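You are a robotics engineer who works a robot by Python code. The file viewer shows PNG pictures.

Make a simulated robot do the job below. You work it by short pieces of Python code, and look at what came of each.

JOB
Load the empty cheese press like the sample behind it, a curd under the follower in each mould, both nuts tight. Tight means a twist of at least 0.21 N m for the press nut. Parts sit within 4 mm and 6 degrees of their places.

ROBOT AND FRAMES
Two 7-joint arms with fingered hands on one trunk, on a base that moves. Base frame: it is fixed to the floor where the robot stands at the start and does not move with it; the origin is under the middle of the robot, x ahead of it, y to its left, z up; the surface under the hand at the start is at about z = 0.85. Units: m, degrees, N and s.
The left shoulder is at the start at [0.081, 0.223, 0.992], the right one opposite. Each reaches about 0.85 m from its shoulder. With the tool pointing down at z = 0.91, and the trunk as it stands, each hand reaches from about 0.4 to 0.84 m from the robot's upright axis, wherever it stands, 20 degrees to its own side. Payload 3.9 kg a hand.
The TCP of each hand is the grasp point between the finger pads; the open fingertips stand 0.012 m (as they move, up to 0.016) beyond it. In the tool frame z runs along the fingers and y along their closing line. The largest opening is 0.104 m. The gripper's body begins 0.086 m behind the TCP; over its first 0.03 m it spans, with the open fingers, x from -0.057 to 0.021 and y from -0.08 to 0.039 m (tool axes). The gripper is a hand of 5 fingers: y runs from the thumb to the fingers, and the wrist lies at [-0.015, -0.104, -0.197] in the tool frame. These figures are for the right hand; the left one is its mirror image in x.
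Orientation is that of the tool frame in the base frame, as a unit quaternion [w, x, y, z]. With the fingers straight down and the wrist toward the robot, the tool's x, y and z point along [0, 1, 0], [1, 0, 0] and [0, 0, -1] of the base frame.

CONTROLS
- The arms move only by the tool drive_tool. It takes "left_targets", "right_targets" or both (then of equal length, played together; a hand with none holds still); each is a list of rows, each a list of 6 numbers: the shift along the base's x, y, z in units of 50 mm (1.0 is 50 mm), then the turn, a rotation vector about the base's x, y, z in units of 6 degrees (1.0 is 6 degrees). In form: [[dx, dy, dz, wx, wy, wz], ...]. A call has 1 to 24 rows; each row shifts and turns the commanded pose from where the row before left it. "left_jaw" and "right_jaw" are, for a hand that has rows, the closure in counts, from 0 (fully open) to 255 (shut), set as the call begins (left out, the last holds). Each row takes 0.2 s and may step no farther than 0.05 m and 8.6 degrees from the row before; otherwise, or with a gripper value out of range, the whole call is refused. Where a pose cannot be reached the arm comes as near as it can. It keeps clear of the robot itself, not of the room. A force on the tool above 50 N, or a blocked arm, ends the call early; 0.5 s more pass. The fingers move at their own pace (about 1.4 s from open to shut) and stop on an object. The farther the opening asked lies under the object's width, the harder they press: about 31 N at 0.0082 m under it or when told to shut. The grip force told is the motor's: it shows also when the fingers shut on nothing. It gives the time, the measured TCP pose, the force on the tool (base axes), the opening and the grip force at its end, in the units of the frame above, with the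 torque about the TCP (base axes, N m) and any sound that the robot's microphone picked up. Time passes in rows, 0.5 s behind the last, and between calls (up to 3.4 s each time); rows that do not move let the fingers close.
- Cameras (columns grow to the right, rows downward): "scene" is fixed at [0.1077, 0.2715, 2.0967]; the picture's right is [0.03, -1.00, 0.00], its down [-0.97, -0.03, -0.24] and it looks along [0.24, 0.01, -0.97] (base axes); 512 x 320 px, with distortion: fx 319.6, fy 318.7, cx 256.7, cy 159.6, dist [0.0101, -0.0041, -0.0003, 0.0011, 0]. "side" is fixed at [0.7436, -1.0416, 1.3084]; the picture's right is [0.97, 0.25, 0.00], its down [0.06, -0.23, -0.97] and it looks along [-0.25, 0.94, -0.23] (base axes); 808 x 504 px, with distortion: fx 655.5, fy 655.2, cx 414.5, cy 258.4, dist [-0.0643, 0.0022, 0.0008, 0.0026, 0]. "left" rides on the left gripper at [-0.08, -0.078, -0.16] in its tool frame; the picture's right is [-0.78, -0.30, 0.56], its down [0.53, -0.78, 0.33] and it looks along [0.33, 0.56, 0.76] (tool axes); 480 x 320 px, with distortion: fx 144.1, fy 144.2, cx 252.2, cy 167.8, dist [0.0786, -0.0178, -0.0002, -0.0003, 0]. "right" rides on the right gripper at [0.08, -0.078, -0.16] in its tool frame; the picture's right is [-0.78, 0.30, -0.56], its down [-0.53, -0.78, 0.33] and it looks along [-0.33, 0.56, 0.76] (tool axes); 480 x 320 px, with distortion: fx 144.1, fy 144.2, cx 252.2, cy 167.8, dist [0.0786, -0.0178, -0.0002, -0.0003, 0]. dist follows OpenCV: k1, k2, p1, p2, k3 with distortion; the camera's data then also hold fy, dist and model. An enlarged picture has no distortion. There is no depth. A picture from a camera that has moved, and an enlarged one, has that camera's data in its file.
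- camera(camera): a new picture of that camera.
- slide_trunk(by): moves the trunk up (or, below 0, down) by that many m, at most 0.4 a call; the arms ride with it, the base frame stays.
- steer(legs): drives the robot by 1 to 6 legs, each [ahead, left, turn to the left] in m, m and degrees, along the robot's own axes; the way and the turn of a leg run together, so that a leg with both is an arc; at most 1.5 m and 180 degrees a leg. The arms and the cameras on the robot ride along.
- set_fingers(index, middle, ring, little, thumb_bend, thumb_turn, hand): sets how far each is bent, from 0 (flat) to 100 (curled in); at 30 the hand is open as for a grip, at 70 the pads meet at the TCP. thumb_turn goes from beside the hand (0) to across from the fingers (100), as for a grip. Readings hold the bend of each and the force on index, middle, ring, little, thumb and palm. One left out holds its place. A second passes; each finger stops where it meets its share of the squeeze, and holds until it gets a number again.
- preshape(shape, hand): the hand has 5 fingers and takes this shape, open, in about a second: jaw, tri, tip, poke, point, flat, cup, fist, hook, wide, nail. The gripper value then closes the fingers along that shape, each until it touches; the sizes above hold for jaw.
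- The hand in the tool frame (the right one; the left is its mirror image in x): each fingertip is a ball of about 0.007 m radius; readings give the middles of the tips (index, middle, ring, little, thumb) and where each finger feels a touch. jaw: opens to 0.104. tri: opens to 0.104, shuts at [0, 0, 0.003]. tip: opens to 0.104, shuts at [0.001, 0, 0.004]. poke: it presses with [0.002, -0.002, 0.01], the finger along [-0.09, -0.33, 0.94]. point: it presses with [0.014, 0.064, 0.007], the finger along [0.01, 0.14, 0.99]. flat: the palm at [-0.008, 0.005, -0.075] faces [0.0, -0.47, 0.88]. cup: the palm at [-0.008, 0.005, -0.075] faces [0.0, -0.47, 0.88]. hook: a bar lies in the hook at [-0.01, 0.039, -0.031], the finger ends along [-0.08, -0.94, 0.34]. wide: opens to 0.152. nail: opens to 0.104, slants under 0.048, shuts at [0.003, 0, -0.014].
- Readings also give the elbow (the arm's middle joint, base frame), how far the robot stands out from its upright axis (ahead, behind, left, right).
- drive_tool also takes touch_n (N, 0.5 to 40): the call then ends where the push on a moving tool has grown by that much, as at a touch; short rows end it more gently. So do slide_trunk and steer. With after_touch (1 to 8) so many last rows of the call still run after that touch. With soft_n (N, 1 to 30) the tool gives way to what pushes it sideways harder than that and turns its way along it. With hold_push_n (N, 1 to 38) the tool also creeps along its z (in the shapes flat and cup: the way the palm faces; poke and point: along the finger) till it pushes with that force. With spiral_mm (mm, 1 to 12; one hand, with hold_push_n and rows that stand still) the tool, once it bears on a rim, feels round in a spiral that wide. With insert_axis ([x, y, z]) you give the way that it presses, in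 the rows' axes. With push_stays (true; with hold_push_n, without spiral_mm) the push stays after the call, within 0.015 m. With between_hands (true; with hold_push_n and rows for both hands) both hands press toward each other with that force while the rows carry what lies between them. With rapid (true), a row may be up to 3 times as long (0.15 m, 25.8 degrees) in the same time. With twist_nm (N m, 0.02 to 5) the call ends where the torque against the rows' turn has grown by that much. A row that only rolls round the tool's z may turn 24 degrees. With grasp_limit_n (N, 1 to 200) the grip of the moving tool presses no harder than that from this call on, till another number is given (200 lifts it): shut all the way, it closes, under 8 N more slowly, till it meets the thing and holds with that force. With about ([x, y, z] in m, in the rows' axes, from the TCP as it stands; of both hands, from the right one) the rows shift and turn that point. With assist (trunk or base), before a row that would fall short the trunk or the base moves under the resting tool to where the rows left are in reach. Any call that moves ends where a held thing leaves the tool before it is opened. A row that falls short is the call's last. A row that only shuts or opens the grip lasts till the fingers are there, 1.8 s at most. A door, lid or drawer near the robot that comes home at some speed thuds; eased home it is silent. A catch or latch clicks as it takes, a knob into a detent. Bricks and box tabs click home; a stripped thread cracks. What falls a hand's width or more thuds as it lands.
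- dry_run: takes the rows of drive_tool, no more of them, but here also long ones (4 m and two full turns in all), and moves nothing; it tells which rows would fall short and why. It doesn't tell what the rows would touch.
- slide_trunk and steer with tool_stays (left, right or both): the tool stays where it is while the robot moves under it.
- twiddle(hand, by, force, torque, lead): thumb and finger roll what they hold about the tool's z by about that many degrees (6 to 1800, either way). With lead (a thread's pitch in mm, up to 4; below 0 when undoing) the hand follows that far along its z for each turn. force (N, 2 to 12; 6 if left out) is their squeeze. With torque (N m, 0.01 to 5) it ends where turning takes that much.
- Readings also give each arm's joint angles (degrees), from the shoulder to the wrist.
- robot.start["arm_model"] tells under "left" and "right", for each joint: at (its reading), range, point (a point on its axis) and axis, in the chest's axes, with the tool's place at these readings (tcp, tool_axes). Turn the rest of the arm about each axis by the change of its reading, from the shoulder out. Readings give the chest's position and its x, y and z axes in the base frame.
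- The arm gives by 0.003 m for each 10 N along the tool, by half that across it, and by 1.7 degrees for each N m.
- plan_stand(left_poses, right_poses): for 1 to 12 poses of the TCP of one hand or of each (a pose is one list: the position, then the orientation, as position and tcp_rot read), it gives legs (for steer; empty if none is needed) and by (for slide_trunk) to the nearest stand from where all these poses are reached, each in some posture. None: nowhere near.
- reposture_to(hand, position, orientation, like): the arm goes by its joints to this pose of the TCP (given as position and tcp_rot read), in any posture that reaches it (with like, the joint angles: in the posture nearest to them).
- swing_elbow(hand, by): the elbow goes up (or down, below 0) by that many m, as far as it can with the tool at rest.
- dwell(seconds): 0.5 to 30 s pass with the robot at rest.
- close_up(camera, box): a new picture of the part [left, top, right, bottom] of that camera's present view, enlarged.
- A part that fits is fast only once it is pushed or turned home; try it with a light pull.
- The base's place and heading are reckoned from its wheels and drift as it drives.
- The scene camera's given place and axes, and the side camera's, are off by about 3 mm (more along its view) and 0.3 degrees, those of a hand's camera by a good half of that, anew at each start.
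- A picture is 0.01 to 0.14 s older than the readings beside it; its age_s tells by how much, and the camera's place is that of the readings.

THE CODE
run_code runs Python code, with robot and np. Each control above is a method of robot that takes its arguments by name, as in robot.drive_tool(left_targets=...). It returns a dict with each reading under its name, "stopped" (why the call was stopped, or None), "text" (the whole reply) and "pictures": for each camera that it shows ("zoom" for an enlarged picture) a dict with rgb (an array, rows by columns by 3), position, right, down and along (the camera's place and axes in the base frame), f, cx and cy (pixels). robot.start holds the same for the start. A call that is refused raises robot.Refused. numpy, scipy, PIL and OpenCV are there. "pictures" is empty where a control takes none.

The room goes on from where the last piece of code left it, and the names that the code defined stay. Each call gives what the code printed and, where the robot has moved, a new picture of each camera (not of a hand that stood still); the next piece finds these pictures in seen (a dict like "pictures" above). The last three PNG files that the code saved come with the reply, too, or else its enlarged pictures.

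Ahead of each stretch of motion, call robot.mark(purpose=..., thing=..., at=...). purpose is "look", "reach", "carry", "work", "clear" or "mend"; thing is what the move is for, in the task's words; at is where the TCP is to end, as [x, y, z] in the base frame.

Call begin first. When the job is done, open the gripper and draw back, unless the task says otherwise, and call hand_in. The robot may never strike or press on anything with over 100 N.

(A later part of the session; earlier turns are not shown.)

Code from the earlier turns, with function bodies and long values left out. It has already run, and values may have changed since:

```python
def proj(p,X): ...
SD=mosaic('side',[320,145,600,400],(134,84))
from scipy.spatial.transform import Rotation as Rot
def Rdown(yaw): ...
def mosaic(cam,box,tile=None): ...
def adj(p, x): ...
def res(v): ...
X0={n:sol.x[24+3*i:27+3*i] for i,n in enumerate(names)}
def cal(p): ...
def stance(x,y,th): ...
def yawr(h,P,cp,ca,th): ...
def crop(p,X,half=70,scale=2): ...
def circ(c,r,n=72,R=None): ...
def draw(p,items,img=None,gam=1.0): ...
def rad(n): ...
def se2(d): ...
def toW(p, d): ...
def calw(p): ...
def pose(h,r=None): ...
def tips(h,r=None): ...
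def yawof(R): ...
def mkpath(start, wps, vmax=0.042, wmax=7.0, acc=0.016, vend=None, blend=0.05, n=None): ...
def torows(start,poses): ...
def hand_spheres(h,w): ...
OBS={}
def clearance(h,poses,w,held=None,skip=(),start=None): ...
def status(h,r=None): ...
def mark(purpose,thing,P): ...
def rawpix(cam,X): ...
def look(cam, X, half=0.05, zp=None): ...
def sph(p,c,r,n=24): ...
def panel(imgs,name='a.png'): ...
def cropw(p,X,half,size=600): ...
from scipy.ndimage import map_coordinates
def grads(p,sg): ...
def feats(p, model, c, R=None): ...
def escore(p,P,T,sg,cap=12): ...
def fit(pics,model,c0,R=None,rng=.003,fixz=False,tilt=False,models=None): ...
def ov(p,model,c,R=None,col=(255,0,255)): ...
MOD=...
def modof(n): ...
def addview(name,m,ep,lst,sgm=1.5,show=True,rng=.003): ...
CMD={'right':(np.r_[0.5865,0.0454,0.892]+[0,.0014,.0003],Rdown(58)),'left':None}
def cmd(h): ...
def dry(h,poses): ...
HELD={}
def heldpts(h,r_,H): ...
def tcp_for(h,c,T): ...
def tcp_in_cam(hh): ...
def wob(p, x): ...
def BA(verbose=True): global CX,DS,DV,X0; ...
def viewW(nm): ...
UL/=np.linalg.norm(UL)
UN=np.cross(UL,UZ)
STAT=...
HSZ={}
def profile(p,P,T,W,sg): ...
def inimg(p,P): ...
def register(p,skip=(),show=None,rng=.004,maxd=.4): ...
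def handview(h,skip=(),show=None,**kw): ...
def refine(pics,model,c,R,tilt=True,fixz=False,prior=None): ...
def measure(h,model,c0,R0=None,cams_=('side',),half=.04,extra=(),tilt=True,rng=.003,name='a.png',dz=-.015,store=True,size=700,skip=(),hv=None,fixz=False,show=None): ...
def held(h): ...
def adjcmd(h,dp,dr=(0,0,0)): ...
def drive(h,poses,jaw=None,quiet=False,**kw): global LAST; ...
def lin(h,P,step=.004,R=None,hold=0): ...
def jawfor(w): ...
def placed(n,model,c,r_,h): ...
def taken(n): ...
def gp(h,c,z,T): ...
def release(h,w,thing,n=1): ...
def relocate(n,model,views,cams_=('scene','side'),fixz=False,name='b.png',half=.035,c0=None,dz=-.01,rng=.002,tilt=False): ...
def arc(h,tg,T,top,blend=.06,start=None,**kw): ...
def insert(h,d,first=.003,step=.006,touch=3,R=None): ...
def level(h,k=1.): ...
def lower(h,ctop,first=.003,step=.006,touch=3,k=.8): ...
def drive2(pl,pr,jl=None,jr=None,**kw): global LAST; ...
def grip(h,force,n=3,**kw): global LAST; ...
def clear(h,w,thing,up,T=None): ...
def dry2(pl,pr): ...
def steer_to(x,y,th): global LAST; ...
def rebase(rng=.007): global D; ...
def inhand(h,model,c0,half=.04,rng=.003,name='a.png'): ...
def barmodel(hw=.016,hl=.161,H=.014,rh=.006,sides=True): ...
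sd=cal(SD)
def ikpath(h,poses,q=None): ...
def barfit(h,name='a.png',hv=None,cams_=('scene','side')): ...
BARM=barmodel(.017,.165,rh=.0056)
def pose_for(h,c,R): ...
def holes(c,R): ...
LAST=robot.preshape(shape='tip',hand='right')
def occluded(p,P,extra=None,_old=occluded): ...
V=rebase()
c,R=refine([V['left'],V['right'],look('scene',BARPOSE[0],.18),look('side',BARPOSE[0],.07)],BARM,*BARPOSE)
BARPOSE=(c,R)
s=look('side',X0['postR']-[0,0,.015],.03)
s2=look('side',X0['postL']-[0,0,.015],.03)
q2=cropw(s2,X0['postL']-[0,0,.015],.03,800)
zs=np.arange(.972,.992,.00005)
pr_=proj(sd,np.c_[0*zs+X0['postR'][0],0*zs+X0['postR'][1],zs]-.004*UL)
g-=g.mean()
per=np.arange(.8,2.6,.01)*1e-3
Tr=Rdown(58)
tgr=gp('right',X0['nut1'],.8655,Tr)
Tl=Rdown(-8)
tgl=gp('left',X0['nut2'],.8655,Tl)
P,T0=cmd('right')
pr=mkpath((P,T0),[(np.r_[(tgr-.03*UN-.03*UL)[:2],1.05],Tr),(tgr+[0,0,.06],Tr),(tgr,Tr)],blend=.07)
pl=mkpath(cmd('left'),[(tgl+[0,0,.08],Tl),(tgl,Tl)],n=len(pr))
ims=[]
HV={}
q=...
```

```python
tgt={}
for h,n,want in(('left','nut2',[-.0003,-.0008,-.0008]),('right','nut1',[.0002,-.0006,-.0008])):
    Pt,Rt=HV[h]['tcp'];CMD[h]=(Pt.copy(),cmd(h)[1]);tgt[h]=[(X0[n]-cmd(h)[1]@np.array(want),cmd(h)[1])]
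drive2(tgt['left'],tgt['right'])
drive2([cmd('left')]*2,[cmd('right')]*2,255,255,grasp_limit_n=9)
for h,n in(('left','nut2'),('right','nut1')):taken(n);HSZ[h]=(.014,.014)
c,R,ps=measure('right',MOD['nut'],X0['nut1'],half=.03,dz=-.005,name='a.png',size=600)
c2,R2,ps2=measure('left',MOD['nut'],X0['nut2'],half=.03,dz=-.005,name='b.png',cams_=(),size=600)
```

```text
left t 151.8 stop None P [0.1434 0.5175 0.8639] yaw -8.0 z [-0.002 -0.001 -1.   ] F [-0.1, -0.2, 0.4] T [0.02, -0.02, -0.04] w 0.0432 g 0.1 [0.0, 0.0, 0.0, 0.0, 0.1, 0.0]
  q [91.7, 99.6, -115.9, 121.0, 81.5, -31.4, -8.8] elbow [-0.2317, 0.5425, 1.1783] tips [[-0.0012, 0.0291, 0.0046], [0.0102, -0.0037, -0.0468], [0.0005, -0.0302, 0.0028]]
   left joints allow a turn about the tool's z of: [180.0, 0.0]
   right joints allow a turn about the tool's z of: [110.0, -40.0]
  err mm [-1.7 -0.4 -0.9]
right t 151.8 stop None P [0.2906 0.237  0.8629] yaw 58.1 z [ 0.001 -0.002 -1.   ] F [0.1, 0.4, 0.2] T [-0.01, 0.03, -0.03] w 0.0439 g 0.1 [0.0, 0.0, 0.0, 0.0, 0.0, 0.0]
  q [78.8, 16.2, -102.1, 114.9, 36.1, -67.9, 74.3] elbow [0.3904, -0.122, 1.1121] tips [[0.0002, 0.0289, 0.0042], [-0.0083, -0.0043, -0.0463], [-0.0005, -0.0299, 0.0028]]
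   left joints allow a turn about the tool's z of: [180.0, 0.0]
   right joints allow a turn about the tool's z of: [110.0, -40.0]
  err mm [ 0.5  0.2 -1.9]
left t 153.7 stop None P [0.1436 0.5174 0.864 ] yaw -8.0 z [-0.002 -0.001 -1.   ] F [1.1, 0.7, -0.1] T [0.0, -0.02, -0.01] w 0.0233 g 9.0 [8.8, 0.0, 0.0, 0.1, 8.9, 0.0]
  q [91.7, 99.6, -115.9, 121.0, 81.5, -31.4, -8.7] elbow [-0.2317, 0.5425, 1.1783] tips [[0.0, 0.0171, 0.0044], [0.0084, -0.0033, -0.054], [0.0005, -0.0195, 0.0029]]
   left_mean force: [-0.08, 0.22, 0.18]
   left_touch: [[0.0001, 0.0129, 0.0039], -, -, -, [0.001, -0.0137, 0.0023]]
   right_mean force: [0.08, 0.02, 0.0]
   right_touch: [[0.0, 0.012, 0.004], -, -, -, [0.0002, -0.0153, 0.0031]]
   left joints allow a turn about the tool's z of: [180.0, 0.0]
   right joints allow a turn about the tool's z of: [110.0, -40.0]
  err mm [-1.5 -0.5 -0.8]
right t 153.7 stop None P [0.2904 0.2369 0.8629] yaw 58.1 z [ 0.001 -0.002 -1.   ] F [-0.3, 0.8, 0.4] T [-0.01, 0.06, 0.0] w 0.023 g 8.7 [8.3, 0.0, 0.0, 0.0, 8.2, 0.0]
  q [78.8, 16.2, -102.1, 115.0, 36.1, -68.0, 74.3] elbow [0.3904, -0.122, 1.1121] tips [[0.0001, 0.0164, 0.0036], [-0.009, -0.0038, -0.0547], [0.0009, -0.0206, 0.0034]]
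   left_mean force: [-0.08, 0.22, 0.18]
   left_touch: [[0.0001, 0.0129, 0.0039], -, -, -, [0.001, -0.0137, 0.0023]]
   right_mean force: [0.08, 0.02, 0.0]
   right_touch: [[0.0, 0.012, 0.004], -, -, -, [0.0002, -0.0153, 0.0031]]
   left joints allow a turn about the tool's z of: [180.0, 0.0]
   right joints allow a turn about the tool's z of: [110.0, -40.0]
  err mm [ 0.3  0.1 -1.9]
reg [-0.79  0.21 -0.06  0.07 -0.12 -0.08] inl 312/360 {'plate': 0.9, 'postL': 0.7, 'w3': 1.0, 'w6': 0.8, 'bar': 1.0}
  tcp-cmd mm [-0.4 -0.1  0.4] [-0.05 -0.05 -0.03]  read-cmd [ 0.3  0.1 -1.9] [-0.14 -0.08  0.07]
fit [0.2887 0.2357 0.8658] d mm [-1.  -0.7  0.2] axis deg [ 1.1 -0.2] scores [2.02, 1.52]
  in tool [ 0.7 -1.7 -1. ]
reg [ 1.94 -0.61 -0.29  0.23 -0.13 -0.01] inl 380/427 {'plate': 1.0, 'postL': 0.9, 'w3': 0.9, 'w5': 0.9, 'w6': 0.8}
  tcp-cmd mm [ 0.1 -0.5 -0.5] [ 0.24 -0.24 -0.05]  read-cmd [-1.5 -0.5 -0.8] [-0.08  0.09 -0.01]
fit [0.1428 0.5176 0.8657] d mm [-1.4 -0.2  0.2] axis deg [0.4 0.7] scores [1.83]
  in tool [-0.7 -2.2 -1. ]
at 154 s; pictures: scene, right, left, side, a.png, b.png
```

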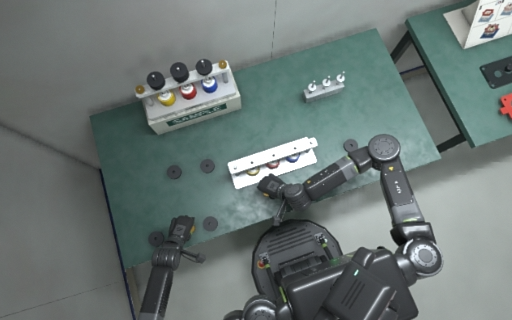

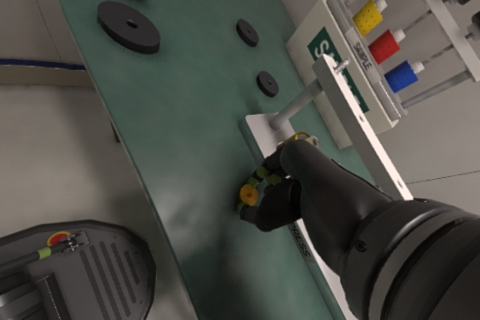

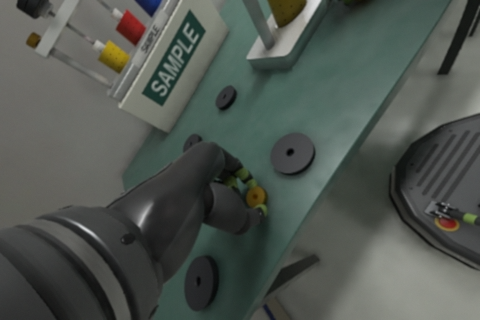

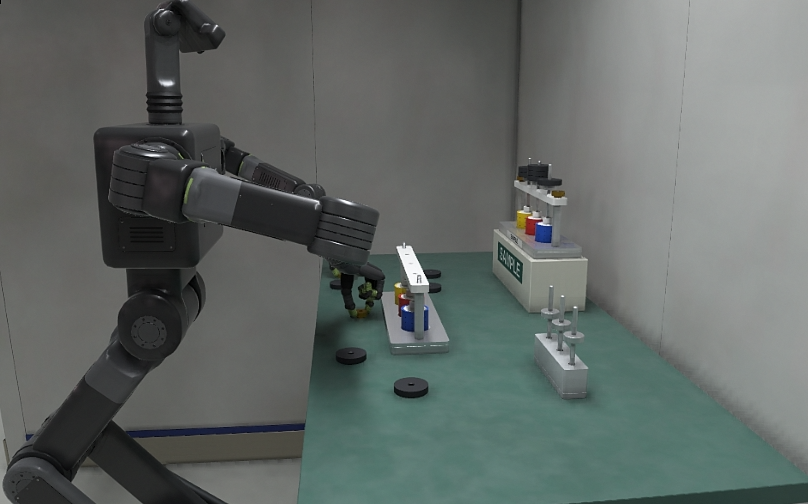

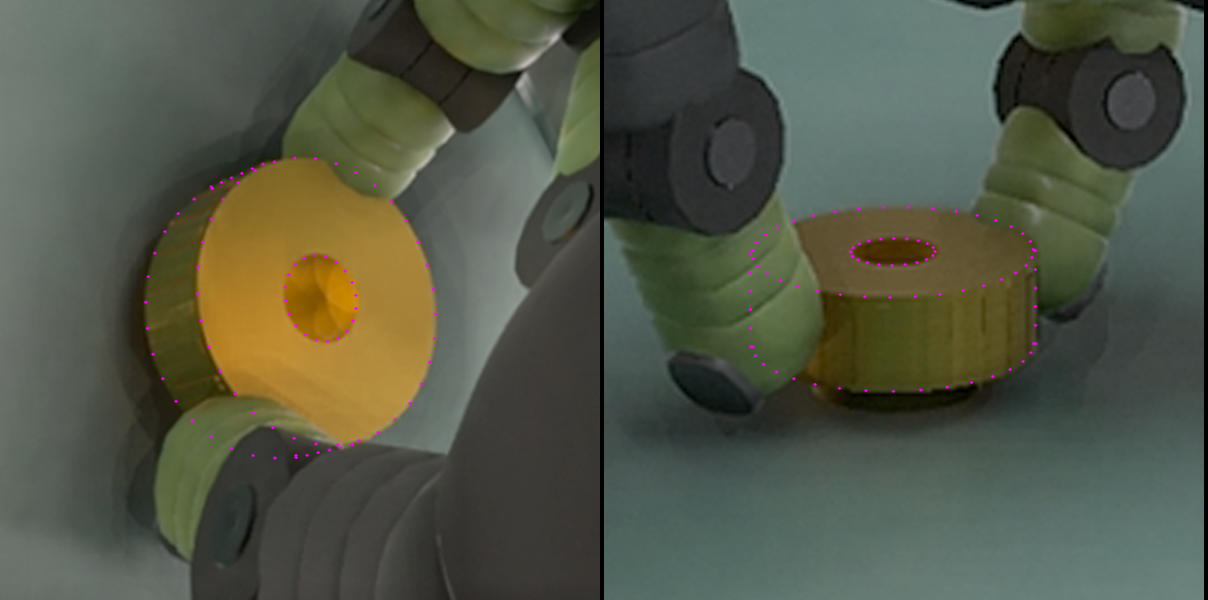

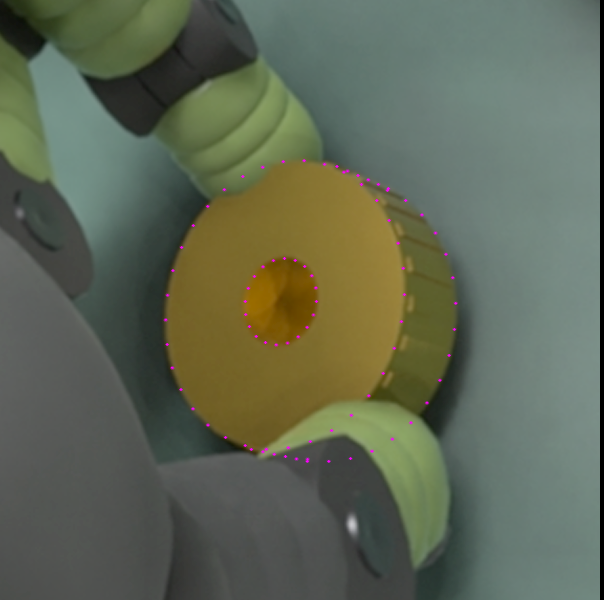

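```python
h='right';T=Rdown(38);tg=tcp_for(h,X0['postR']+[0,0,.014+.0035],T)+[.001,-.001,0];P,T0=cmd(h)
pp=mkpath((P,T0),[(np.r_[(P-.01*UN)[:2],1.045],T0),(np.r_[tg[:2],1.055],T),(tg,T)],blend=.05,vmax=.036)
print(clearance(h,pp,.02,heldpts(h,.014,.014),skip=('table',)));dry(h,pp)
mark('carry','nut onto the right stud',tg-[0,0,.006]);drive(h,pp)
STUD=[('c',.003,0,'all'),('s',.004,-.003,-.012)]
c,R,ps=measure(h,MOD['nut'],*held(h),extra=[(STUD,X0['postR'])],dz=-.012,half=.025,rng=.004)
print('bottom - stud tip mm',((c-R[:,2]*.014-X0['postR'])*1000).round(1))
```

```text
[('postR', (0.0096, 13, 74)), ('bar', (0.0162, 13, 0)), ('base', (0.0235, 0, 9)), ('postRsh', (0.0315, 13, 0))]
dry 15 every row is in reach
right t 157.1 stop None P [0.4618 0.0848 1.0152] yaw 38.4 z [ 0.    -0.004 -1.   ] F [0.4, -0.7, -0.5] T [0.0, 0.01, 0.0] w 0.023 g 8.9 [8.1, 0.0, 0.0, 0.0, 8.2, 0.0]
  q [92.5, 47.5, -86.6, 117.8, 62.0, -71.8, 57.2] elbow [0.376, -0.2933, 1.1947] tips [[-0.0003, 0.0161, 0.0039], [-0.0078, -0.0018, -0.0586], [0.0009, -0.0206, 0.0034]]
   left_touch: [[0.0006, 0.0127, 0.0033], -, -, -, [0.0009, -0.0136, 0.0029]]
   right_touch: [[-0.0004, 0.013, 0.0042], -, -, -, [0.0007, -0.0144, 0.0026]]
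   right joints allow a turn about the tool's z of: [130.0, -200.0]
  err mm [0.6 1.7 1.6]
reg [-0.43  1.07  1.48  0.09  0.05 -0.09] inl 805/884 {'plate': 1.0, 'postL': 1.0, 'postR': 0.9, 'w1': 1.0, 'w2': 1.0, 'blue': 0.9, 'folB': 0.8, 'red': 1.0, 'yellow': 1.0, 'folR': 0.9, 'folY': 0.5, 'bar': 0.9}
  tcp-cmd mm [1.5 1.6 2.9] [-0.13  0.15  0.36]  read-cmd [0.6 1.7 1.6] [-0.26 -0.    0.39]
fit [0.4616 0.0842 1.017 ] d mm [2.2 1.6 2.4] axis deg [ 1.3 -0.5] scores [1.77, 1.64]
  in tool [ 0.6  1.  -3.4]
bottom - stud tip mm [2.8 0.7 5.9]
at 157 s; pictures: scene, right, side, a.png
```

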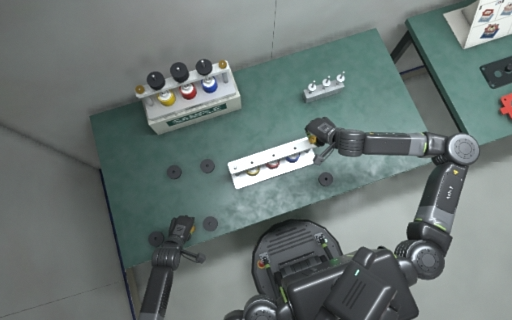

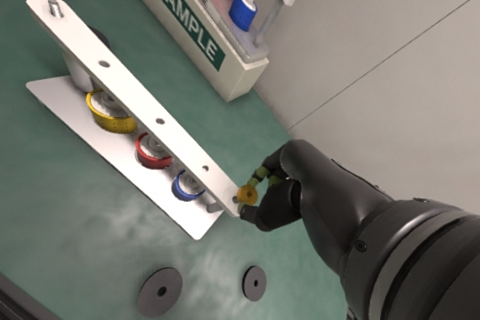

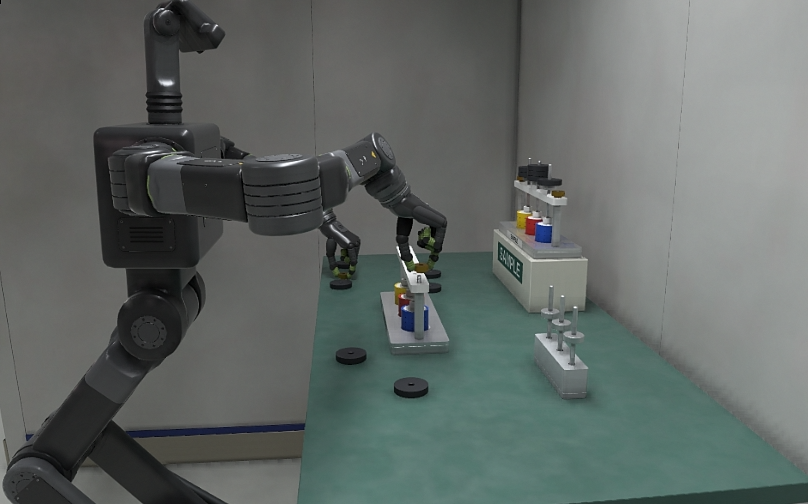

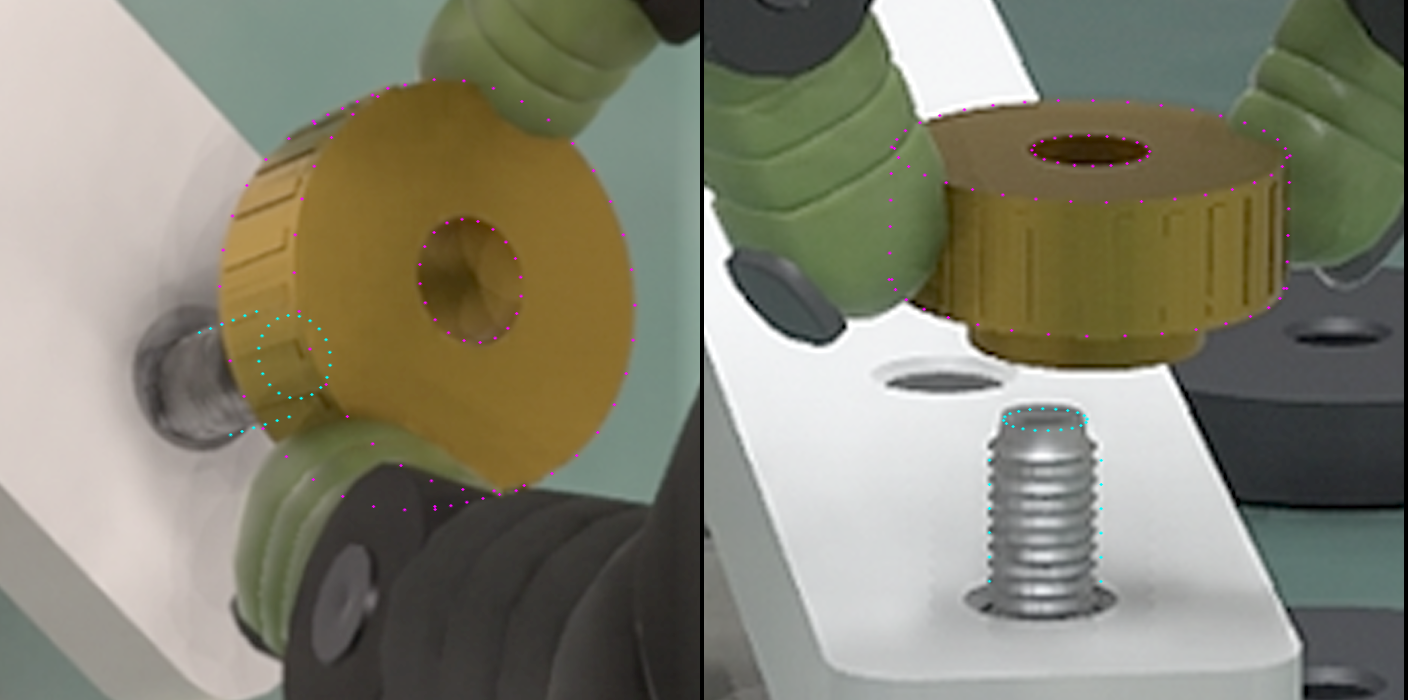

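```python
adjcmd(h,(1.3,1.5,2.5),(-.15,.1,.35))
lower(h,X0['postR']+[0,0,.014-.0055],first=.003,step=.002,touch=2.5,k=.7)
c,R,ps=measure(h,MOD['nut'],*held(h),extra=[(STUD,X0['postR'])],dz=-.012,half=.025,rng=.003)
print('bottom - stud tip mm',((c-R[:,2]*.014-X0['postR'])*1000).round(1))
```

```text
right t 158.6 stop None P [0.4582 0.0842 1.0033] yaw 38.0 z [ 0.014 -0.013 -1.   ] F [0.8, -0.5, -0.1] T [-0.01, 0.01, 0.01] w 0.0231 g 9.1 [8.4, 0.0, 0.0, 0.0, 7.9, 0.0]
  q [91.2, 47.2, -87.5, 119.1, 58.8, -72.1, 59.2] elbow [0.3773, -0.2928, 1.1892] tips [[-0.0003, 0.0161, 0.0039], [-0.0078, -0.0018, -0.0586], [0.0009, -0.0206, 0.0034]]
   left_touch: [[0.0002, 0.0129, 0.0044], -, -, -, [0.0009, -0.0146, 0.0026]]
   right_touch: [[-0.0002, 0.0135, 0.0043], -, -, -, [0.0001, -0.0142, 0.0035]]
   right joints allow a turn about the tool's z of: [140.0, -210.0]
  err mm [-1.2  0.2 -1.4]
reg [-0.31 -0.08  0.82  0.09 -0.03  0.04] inl 846/944 {'plate': 1.0, 'postL': 0.9, 'postR': 0.9, 'w1': 1.0, 'w2': 1.0, 'blue': 0.9, 'folB': 0.8, 'red': 1.0, 'yellow': 1.0, 'folR': 0.9, 'folY': 0.4, 'bar': 0.9}
  tcp-cmd mm [-0.6 -0.3 -0.4] [-0.08  0.02 -0.36]  read-cmd [-1.2  0.2 -1.4] [-0.23  0.   -0.37]
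fit [0.4579 0.0834 1.0042] d mm [-0.5 -0.2 -1.4] axis deg [-0.5  1.2] scores [1.74, 1.74]
  in tool [ 0.4 -1.5  0.5]
bottom - stud tip mm [-0.4 -0.5 -6.9]
at 159 s; pictures: scene, right, side, a.png
```

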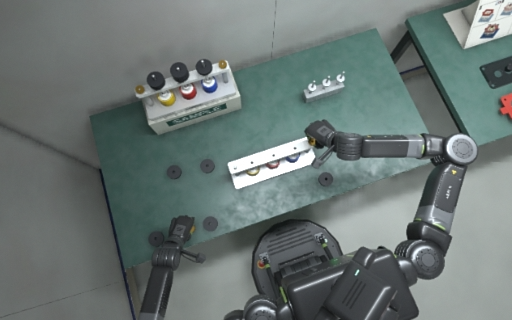

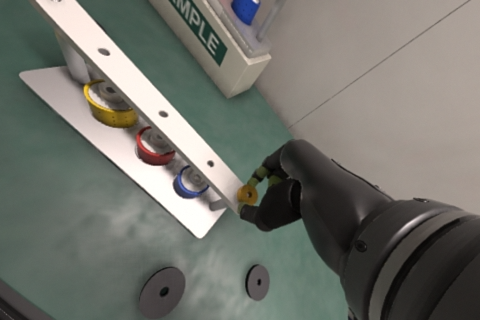

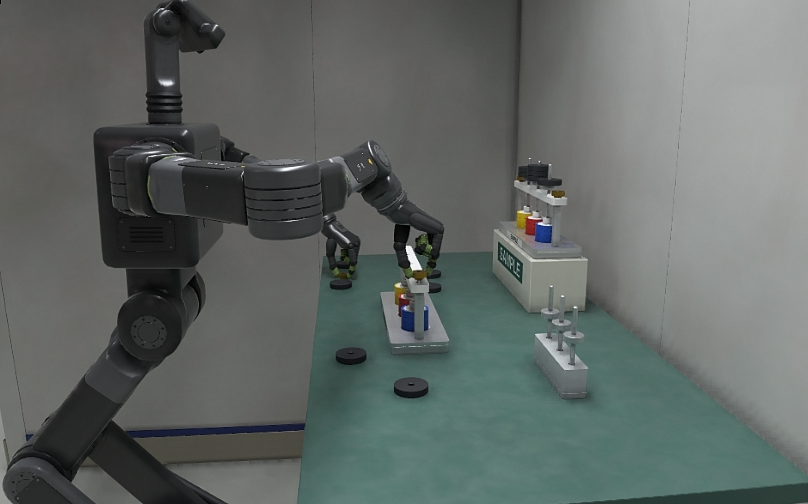

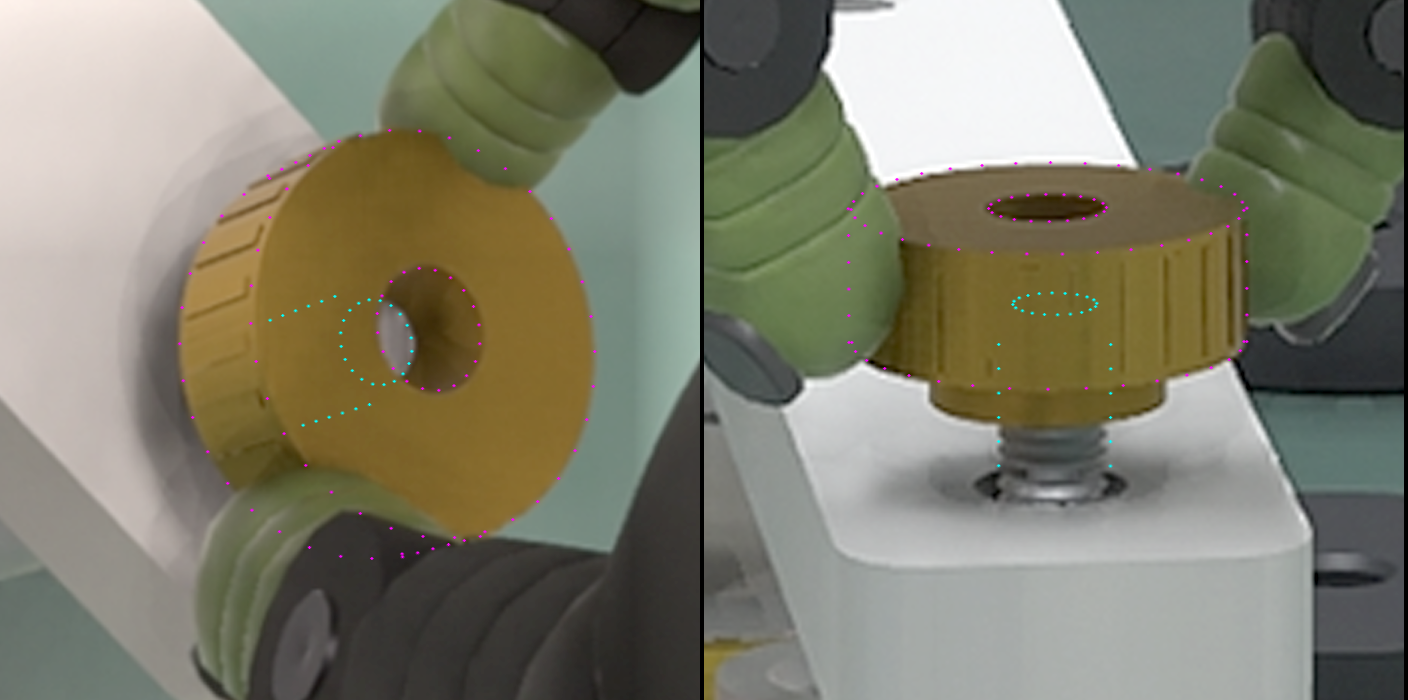

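```python
T=Rot.from_rotvec(np.radians([.1,0,0])).as_matrix()@Rdown(38.2);tg=tcp_for(h,np.r_[X0['postR'][:2],.9974],T)
insert(h,tg-cmd(h)[0],first=.001,step=.0012,touch=2.5,R=T)
c,R,ps=measure(h,MOD['nut'],*held(h),extra=[(STUD,X0['postR'])],dz=-.012,half=.025,rng=.003)
print('top - stud tip mm',((c-X0['postR'])*1000).round(1))
```

```text
right t 160.2 stop stopped in row 5 (right hand): the force on the tool changed by as much as was asked; the commanded pose now lies on the row's line, as far along as the tool got P [0.4583 0.0846 1.0004] yaw 37.9 z [ 0.006 -0.001 -1.   ] F [0.4, -0.8, -0.6] T [0.04, 0.01, -0.03] w 0.023 g 8.9 [8.5, 0.1, 0.1, 0.0, 8.2, 0.0]
  q [90.7, 47.6, -87.2, 118.9, 59.0, -71.3, 59.0] elbow [0.3755, -0.2938, 1.1853] tips [[-0.0003, 0.0161, 0.0039], [-0.0078, -0.0018, -0.0586], [0.0009, -0.0206, 0.0034]]
   left_touch: [[-0.0003, 0.0128, 0.0036], -, -, -, [0.0017, -0.0139, 0.0036]]
   right_touch: [[-0.0002, 0.0134, 0.0035], -, -, -, [0.0008, -0.0138, 0.0035]]
   right joints allow a turn about the tool's z of: [150.0, -210.0]
   stopped in row 5 (right hand): the force on the tool changed by as much as was asked; the commanded pose now lies on the row's line, as far along as the tool got
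  err mm [-1.6  0.4  2.5]
reg [-1.29  1.94  0.8  -0.02 -0.02  0.05] inl 847/946 {'plate': 1.0, 'postL': 0.9, 'postR': 0.9, 'w1': 1.0, 'w2': 1.0, 'blue': 0.9, 'folB': 0.8, 'red': 1.0, 'yellow': 1.0, 'folR': 0.8, 'folY': 0.4, 'bar': 1.0}
  tcp-cmd mm [-0.8 -0.1  1.6] [-0.07 -0.23 -0.21]  read-cmd [-1.6  0.4  0. ] [-0.15 -0.36 -0.32]
fit [0.4583 0.0836 1.0024] d mm [-0.1  0.   2.5] axis deg [ 0.2 -0.1] scores [1.79, 1.76]
  in tool [ 0.4 -1.5 -2. ]
top - stud tip mm [-0.1  0.   5.3]
at 160 s; pictures: scene, side, a.png
```

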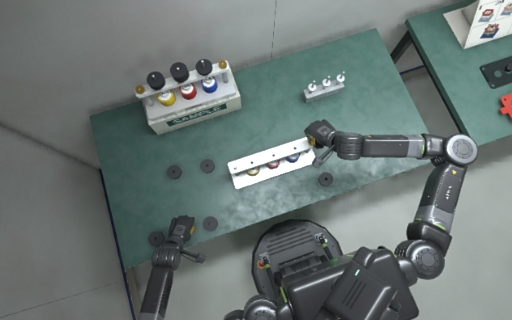

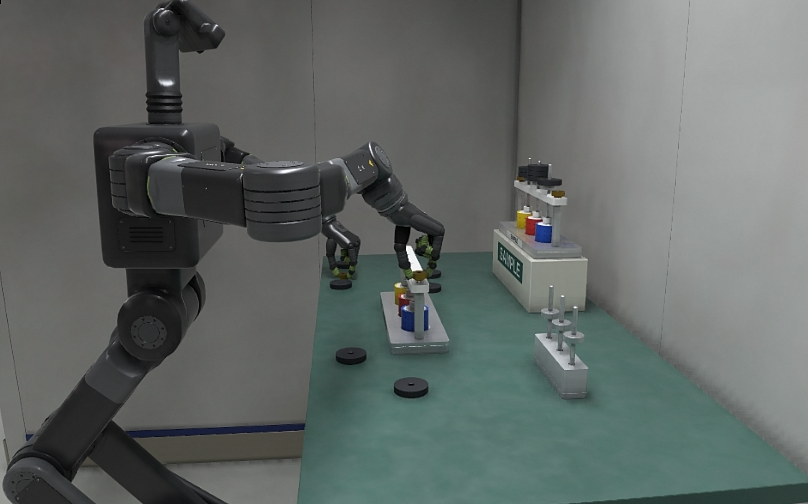

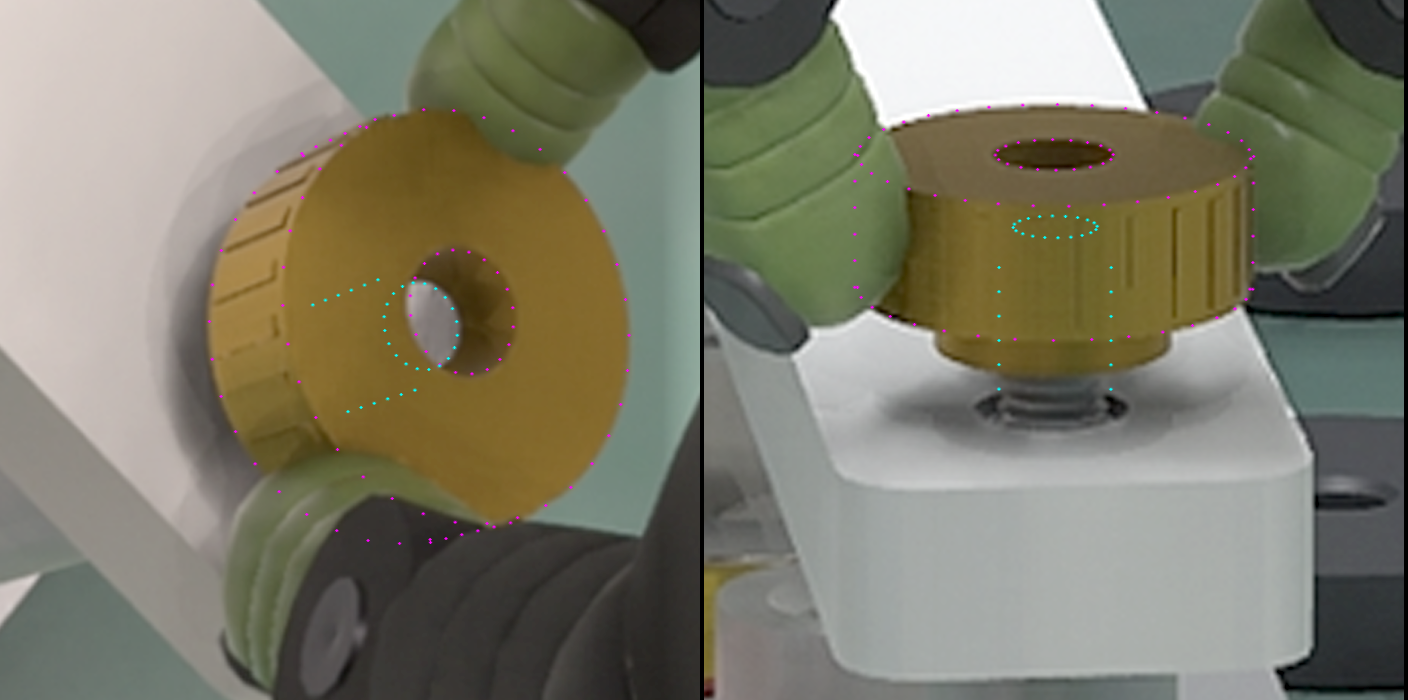

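```python
mark('work','screw down the right nut',cmd(h)[0]-[0,0,.005])
LAST=robot.twiddle(hand='right',by=360,lead=1.25,torque=0.3,force=6);status(h)
CMD[h]=(cmd(h)[0]-[0,0,.00125],cmd(h)[1])
c,R,ps=measure(h,MOD['nut'],c-[0,0,.001],extra=[(STUD,X0['postR'])],dz=-.008,half=.025,rng=.002)
print('top - stud tip mm',((c-X0['postR'])*1000).round(1))
```

```text
right t 178.8 stop None P [0.4594 0.0851 0.999 ] yaw 37.9 z [ 0.006 -0.001 -1.   ] F [-0.4, -0.1, 0.7] T [0.03, -0.02, -0.01] w 0.0274 g 0.2 [0.1, 0.1, 0.0, 0.0, 0.1, 0.0]
  q [90.5, 47.6, -87.3, 119.0, 58.9, -71.2, 59.1] elbow [0.3763, -0.2963, 1.1844] tips [[0.0064, 0.0209, 0.0043], [-0.0083, -0.003, -0.0517], [-0.0064, -0.0218, 0.0032]]
   left_touch: [[0.0003, 0.0138, 0.0042], -, -, -, [0.0011, -0.0133, 0.0027]]
   fingers rolled: 358.0
   strokes: 9
reg [-0.18 -0.33  0.73 -0.08  0.   -0.02] inl 864/963 {'plate': 1.0, 'postL': 0.9, 'postR': 0.8, 'w1': 1.0, 'w2': 1.0, 'blue': 1.0, 'folB': 0.9, 'red': 1.0, 'yellow': 1.0, 'folR': 0.8, 'folY': 0.3, 'bar': 0.9}
  tcp-cmd mm [-1.  -0.2  1.5] [-0.08 -0.21 -0.22]  read-cmd [-0.5  0.9 -0.1] [-0.15 -0.36 -0.32]
fit [0.4583 0.0836 1.0007] d mm [-0.  -0.  -0.7] axis deg [ 0.1 -0.2] scores [1.98, 1.75]
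  in tool [ 0.4 -1.5 -1.6]
top - stud tip mm [-0.1 -0.   3.6]
at 179 s; pictures: scene, right, side, a.png
```

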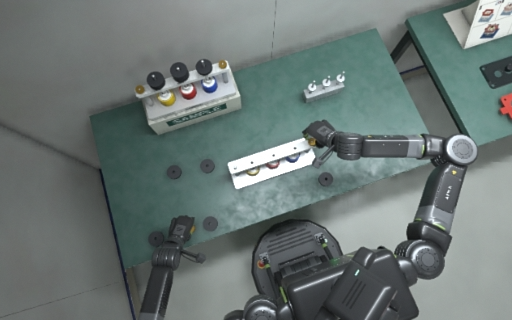

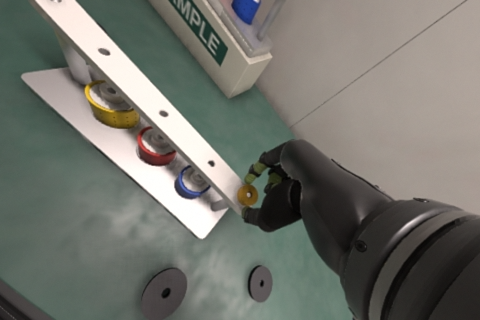

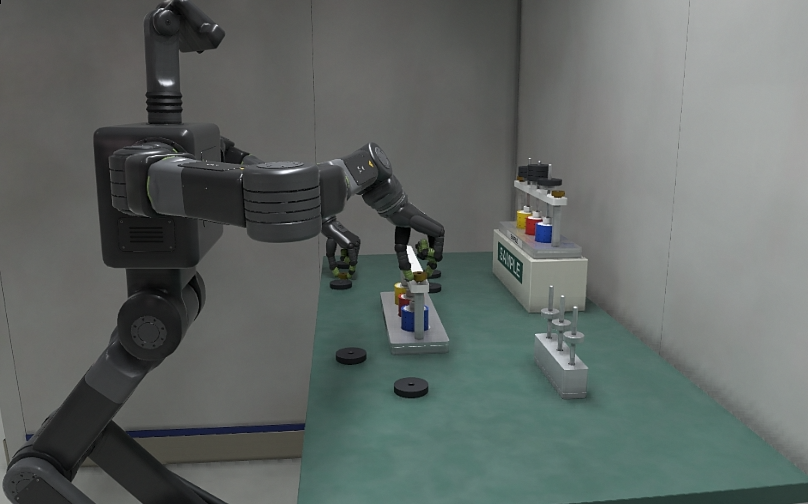

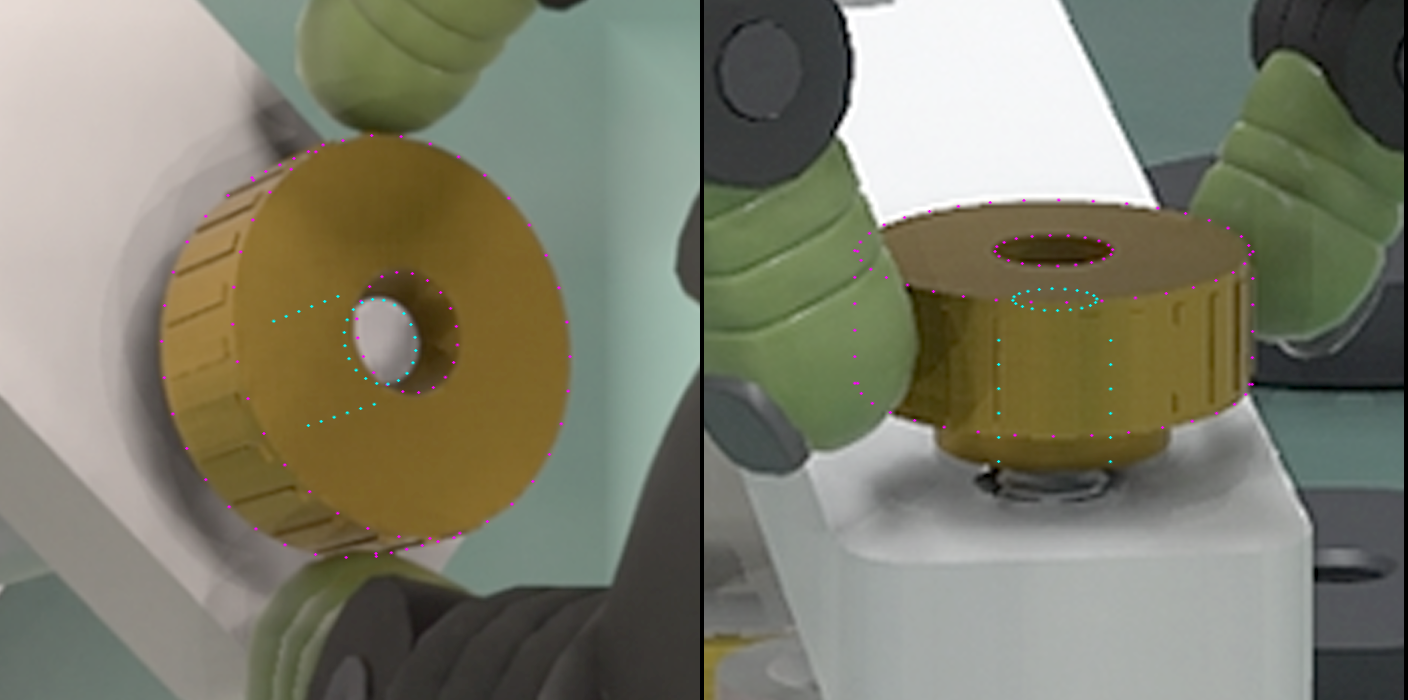

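```python
LAST=robot.twiddle(hand='right',by=1200,lead=1.4,torque=0.3,force=6);status(h)
CMD[h]=None
c,R,ps=measure(h,MOD['nut'],np.r_[c[:2],.998],extra=[(STUD,X0['postR'])],dz=-.008,half=.025,rng=.002)
print('top - stud tip mm',((c-X0['postR'])*1000).round(1))
```

```text
right t 265.8 stop the grip shut on nothing P [0.4665 0.0907 1.0052] yaw 41.1 z [-0.002  0.01  -1.   ] F [-5.3, -4.2, 2.8] T [-0.05, 0.08, 0.01] w 0.0092 g 19.9 [0.0, 0.0, 0.0, 0.0, 19.1, 0.1]
  q [94.0, 47.3, -91.2, 115.7, 62.4, -65.8, 55.2] elbow [0.3762, -0.294, 1.1997] tips [[0.0046, -0.0133, -0.004], [-0.0083, -0.0018, -0.0574], [-0.0009, -0.0213, 0.0016]]
   left_mean force: [0.0, 0.0, 0.0]
   left_touch: [[0.0005, 0.0135, 0.004], -, -, -, [0.0012, -0.0147, 0.003]]
   right_mean force: [-3.46, -3.81, 4.48]
   right_touch: [-, -, -, -, [-0.0013, -0.0206, 0.0062]]
   fingers rolled: 1151.0
   strokes: 26
   stopped: the grip shut on nothing
reg [ 0.58  0.76 -0.19 -0.06 -0.04  0.03] inl 755/894 {'plate': 0.9, 'postL': 0.3, 'postR': 0.8, 'w1': 1.0, 'w2': 1.0, 'blue': 0.9, 'folB': 0.9, 'red': 1.0, 'yellow': 1.0, 'folR': 0.9, 'folY': 0.4, 'bar': 0.7}
  tcp-cmd mm [1.5 0.7 0.1] [ 0.16  0.17 -0.02]  read-cmd [0. 0. 0.] [0. 0. 0.]
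fit [0.4583 0.0838 0.9973] d mm [-0.   0.2 -0.7] axis deg [ 0.4 -0.1] scores [1.27, 1.41]
  in tool [  0.2 -10.7   7.8]
top - stud tip mm [-0.1  0.2  0.2]
at 273 s; pictures: scene, right, side, a.png
```

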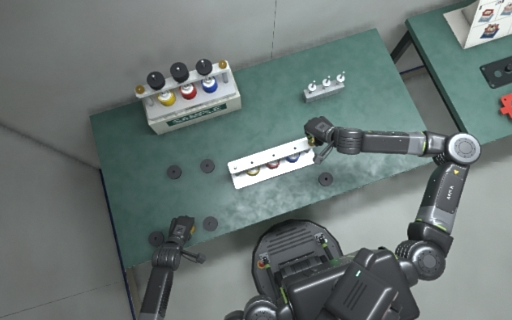

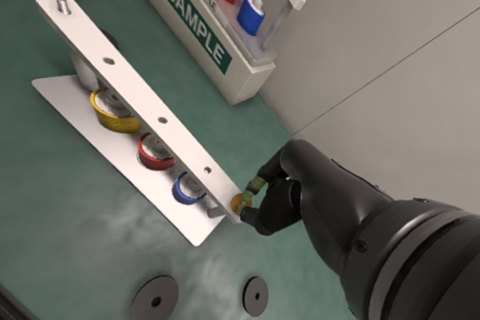

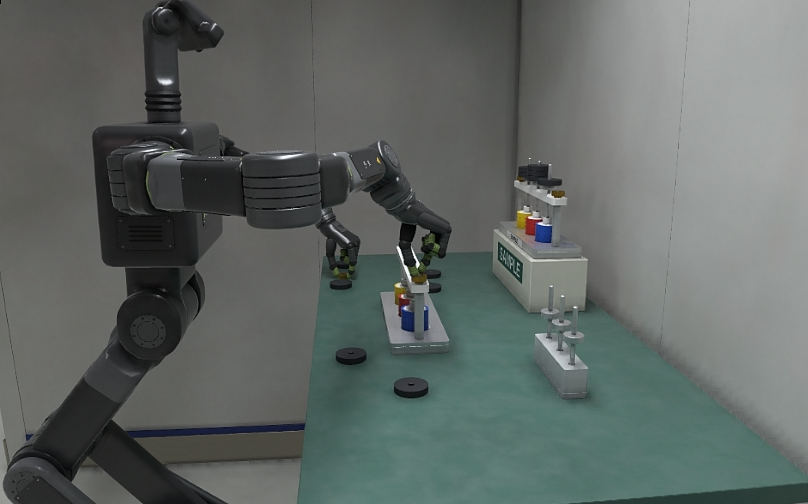

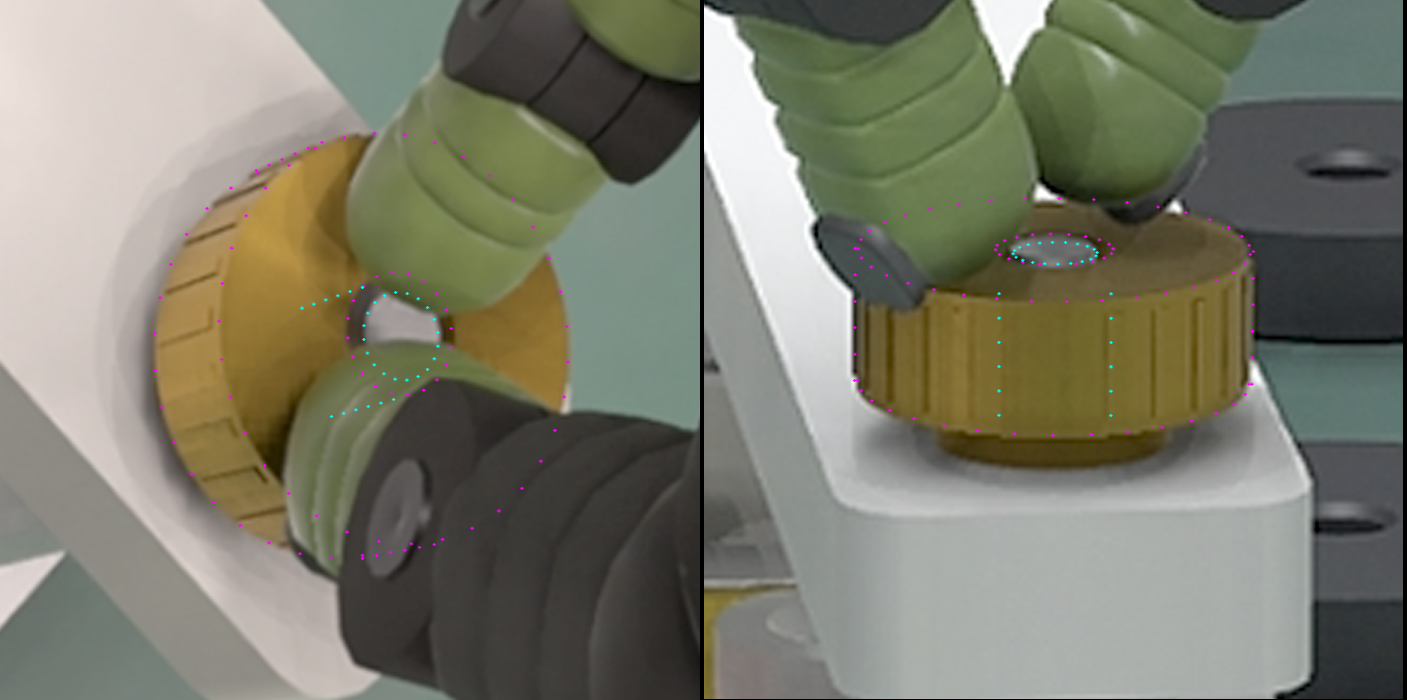

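```python
HELD.pop(h,None);HSZ.pop(h,None);X0['nR']=np.r_[X0['postR'][:2],.9973]
STAT['nutR']=(MOD['nut'],X0['nR'],np.eye(3));OBS['nutR']=(*X0['nR'][:2],.014,.9973)
Pt,Rt=ps[0]['tcp'];CMD[h]=((Pt+pose(h)[0])/2,pose(h)[1])
T=Rdown(36);tg=np.r_[(X0['nR']+T[:,1]*.002)[:2],1.013]
mark('mend','grip the right nut anew to tighten it',np.r_[tg[:2],.996])
P,T0=cmd(h);drive(h,[(P+[0,0,.004],T0),((P+tg)/2+[0,0,.003],T0),(tg,T)],jaw=jawfor(.045))
LAST=robot.preshape(shape='tri',hand='right');status(h)
hv=handview(h);Pt,Rt=hv['tcp'];print('nut in tool',Rt.T@(X0['nR']-Pt)*1000)
x=relocate('nutR',MOD['nut'],[hv],cams_=('side',),half=.025,name='a.png')
```

```text
right t 274.9 stop None P [0.4618 0.0858 1.0118] yaw 35.8 z [-0.001  0.003 -1.   ] F [-0.1, 0.0, -0.6] T [-0.03, -0.01, 0.01] w 0.0424 g 0.0 [0.0, 0.1, 0.0, 0.0, 0.0, 0.0]
  q [94.9, 46.9, -90.7, 118.0, 60.8, -70.8, 61.8] elbow [0.3756, -0.2897, 1.2059] tips [[-0.0004, 0.0299, 0.0031], [-0.0086, -0.0041, -0.0467], [-0.0001, -0.0304, 0.0028]]
   left_touch: [[-0.0004, 0.0134, 0.0038], -, -, -, [0.0012, -0.0132, 0.0029]]
   right joints allow a turn about the tool's z of: [150.0, -210.0]
  err mm [ 1.8  1.1 -1.2]
right t 275.8 stop None P [0.4614 0.0867 1.0103] yaw 35.8 z [-0.001  0.003 -1.   ] F [-0.4, 0.4, 0.0] T [-0.02, 0.02, 0.01] w 0.0956 g 0.1 [0.0, 0.1, 0.0, 0.0, 0.1, 0.0]
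  q [94.8, 46.9, -90.7, 118.1, 60.7, -70.8, 61.9] elbow [0.3756, -0.2897, 1.2059] tips [[0.0083, 0.0551, 0.0034], [-0.0076, 0.0548, 0.0041], [0.0002, -0.0587, 0.0022]]
   left_touch: [[-0.0001, 0.0133, 0.0036], -, -, -, [0.0011, -0.0144, 0.0034]]
reg [-0.04  0.59 -0.41  0.   -0.08  0.02] inl 925/1037 {'plate': 1.0, 'postL': 1.0, 'postR': 0.8, 'w1': 1.0, 'w2': 1.0, 'blue': 0.9, 'folB': 0.8, 'red': 1.0, 'yellow': 1.0, 'folR': 0.9, 'folY': 0.3, 'bar': 0.9, 'nutR': 1.0}
  tcp-cmd mm [ 1.8  1.1 -1.7] [ 0.2   0.16 -0.13]  read-cmd [ 1.4  2.  -2.7] [ 0.15  0.05 -0.17]
nut in tool [ 0.0545 -4.0706 13.9589]
nutR at [0.4583 0.0836 0.9974] d mm [-0.1  0.   0.1] axis [ 0. -0.] [2.17, 2.15]
at 283 s; pictures: scene, right, side, a.png
```

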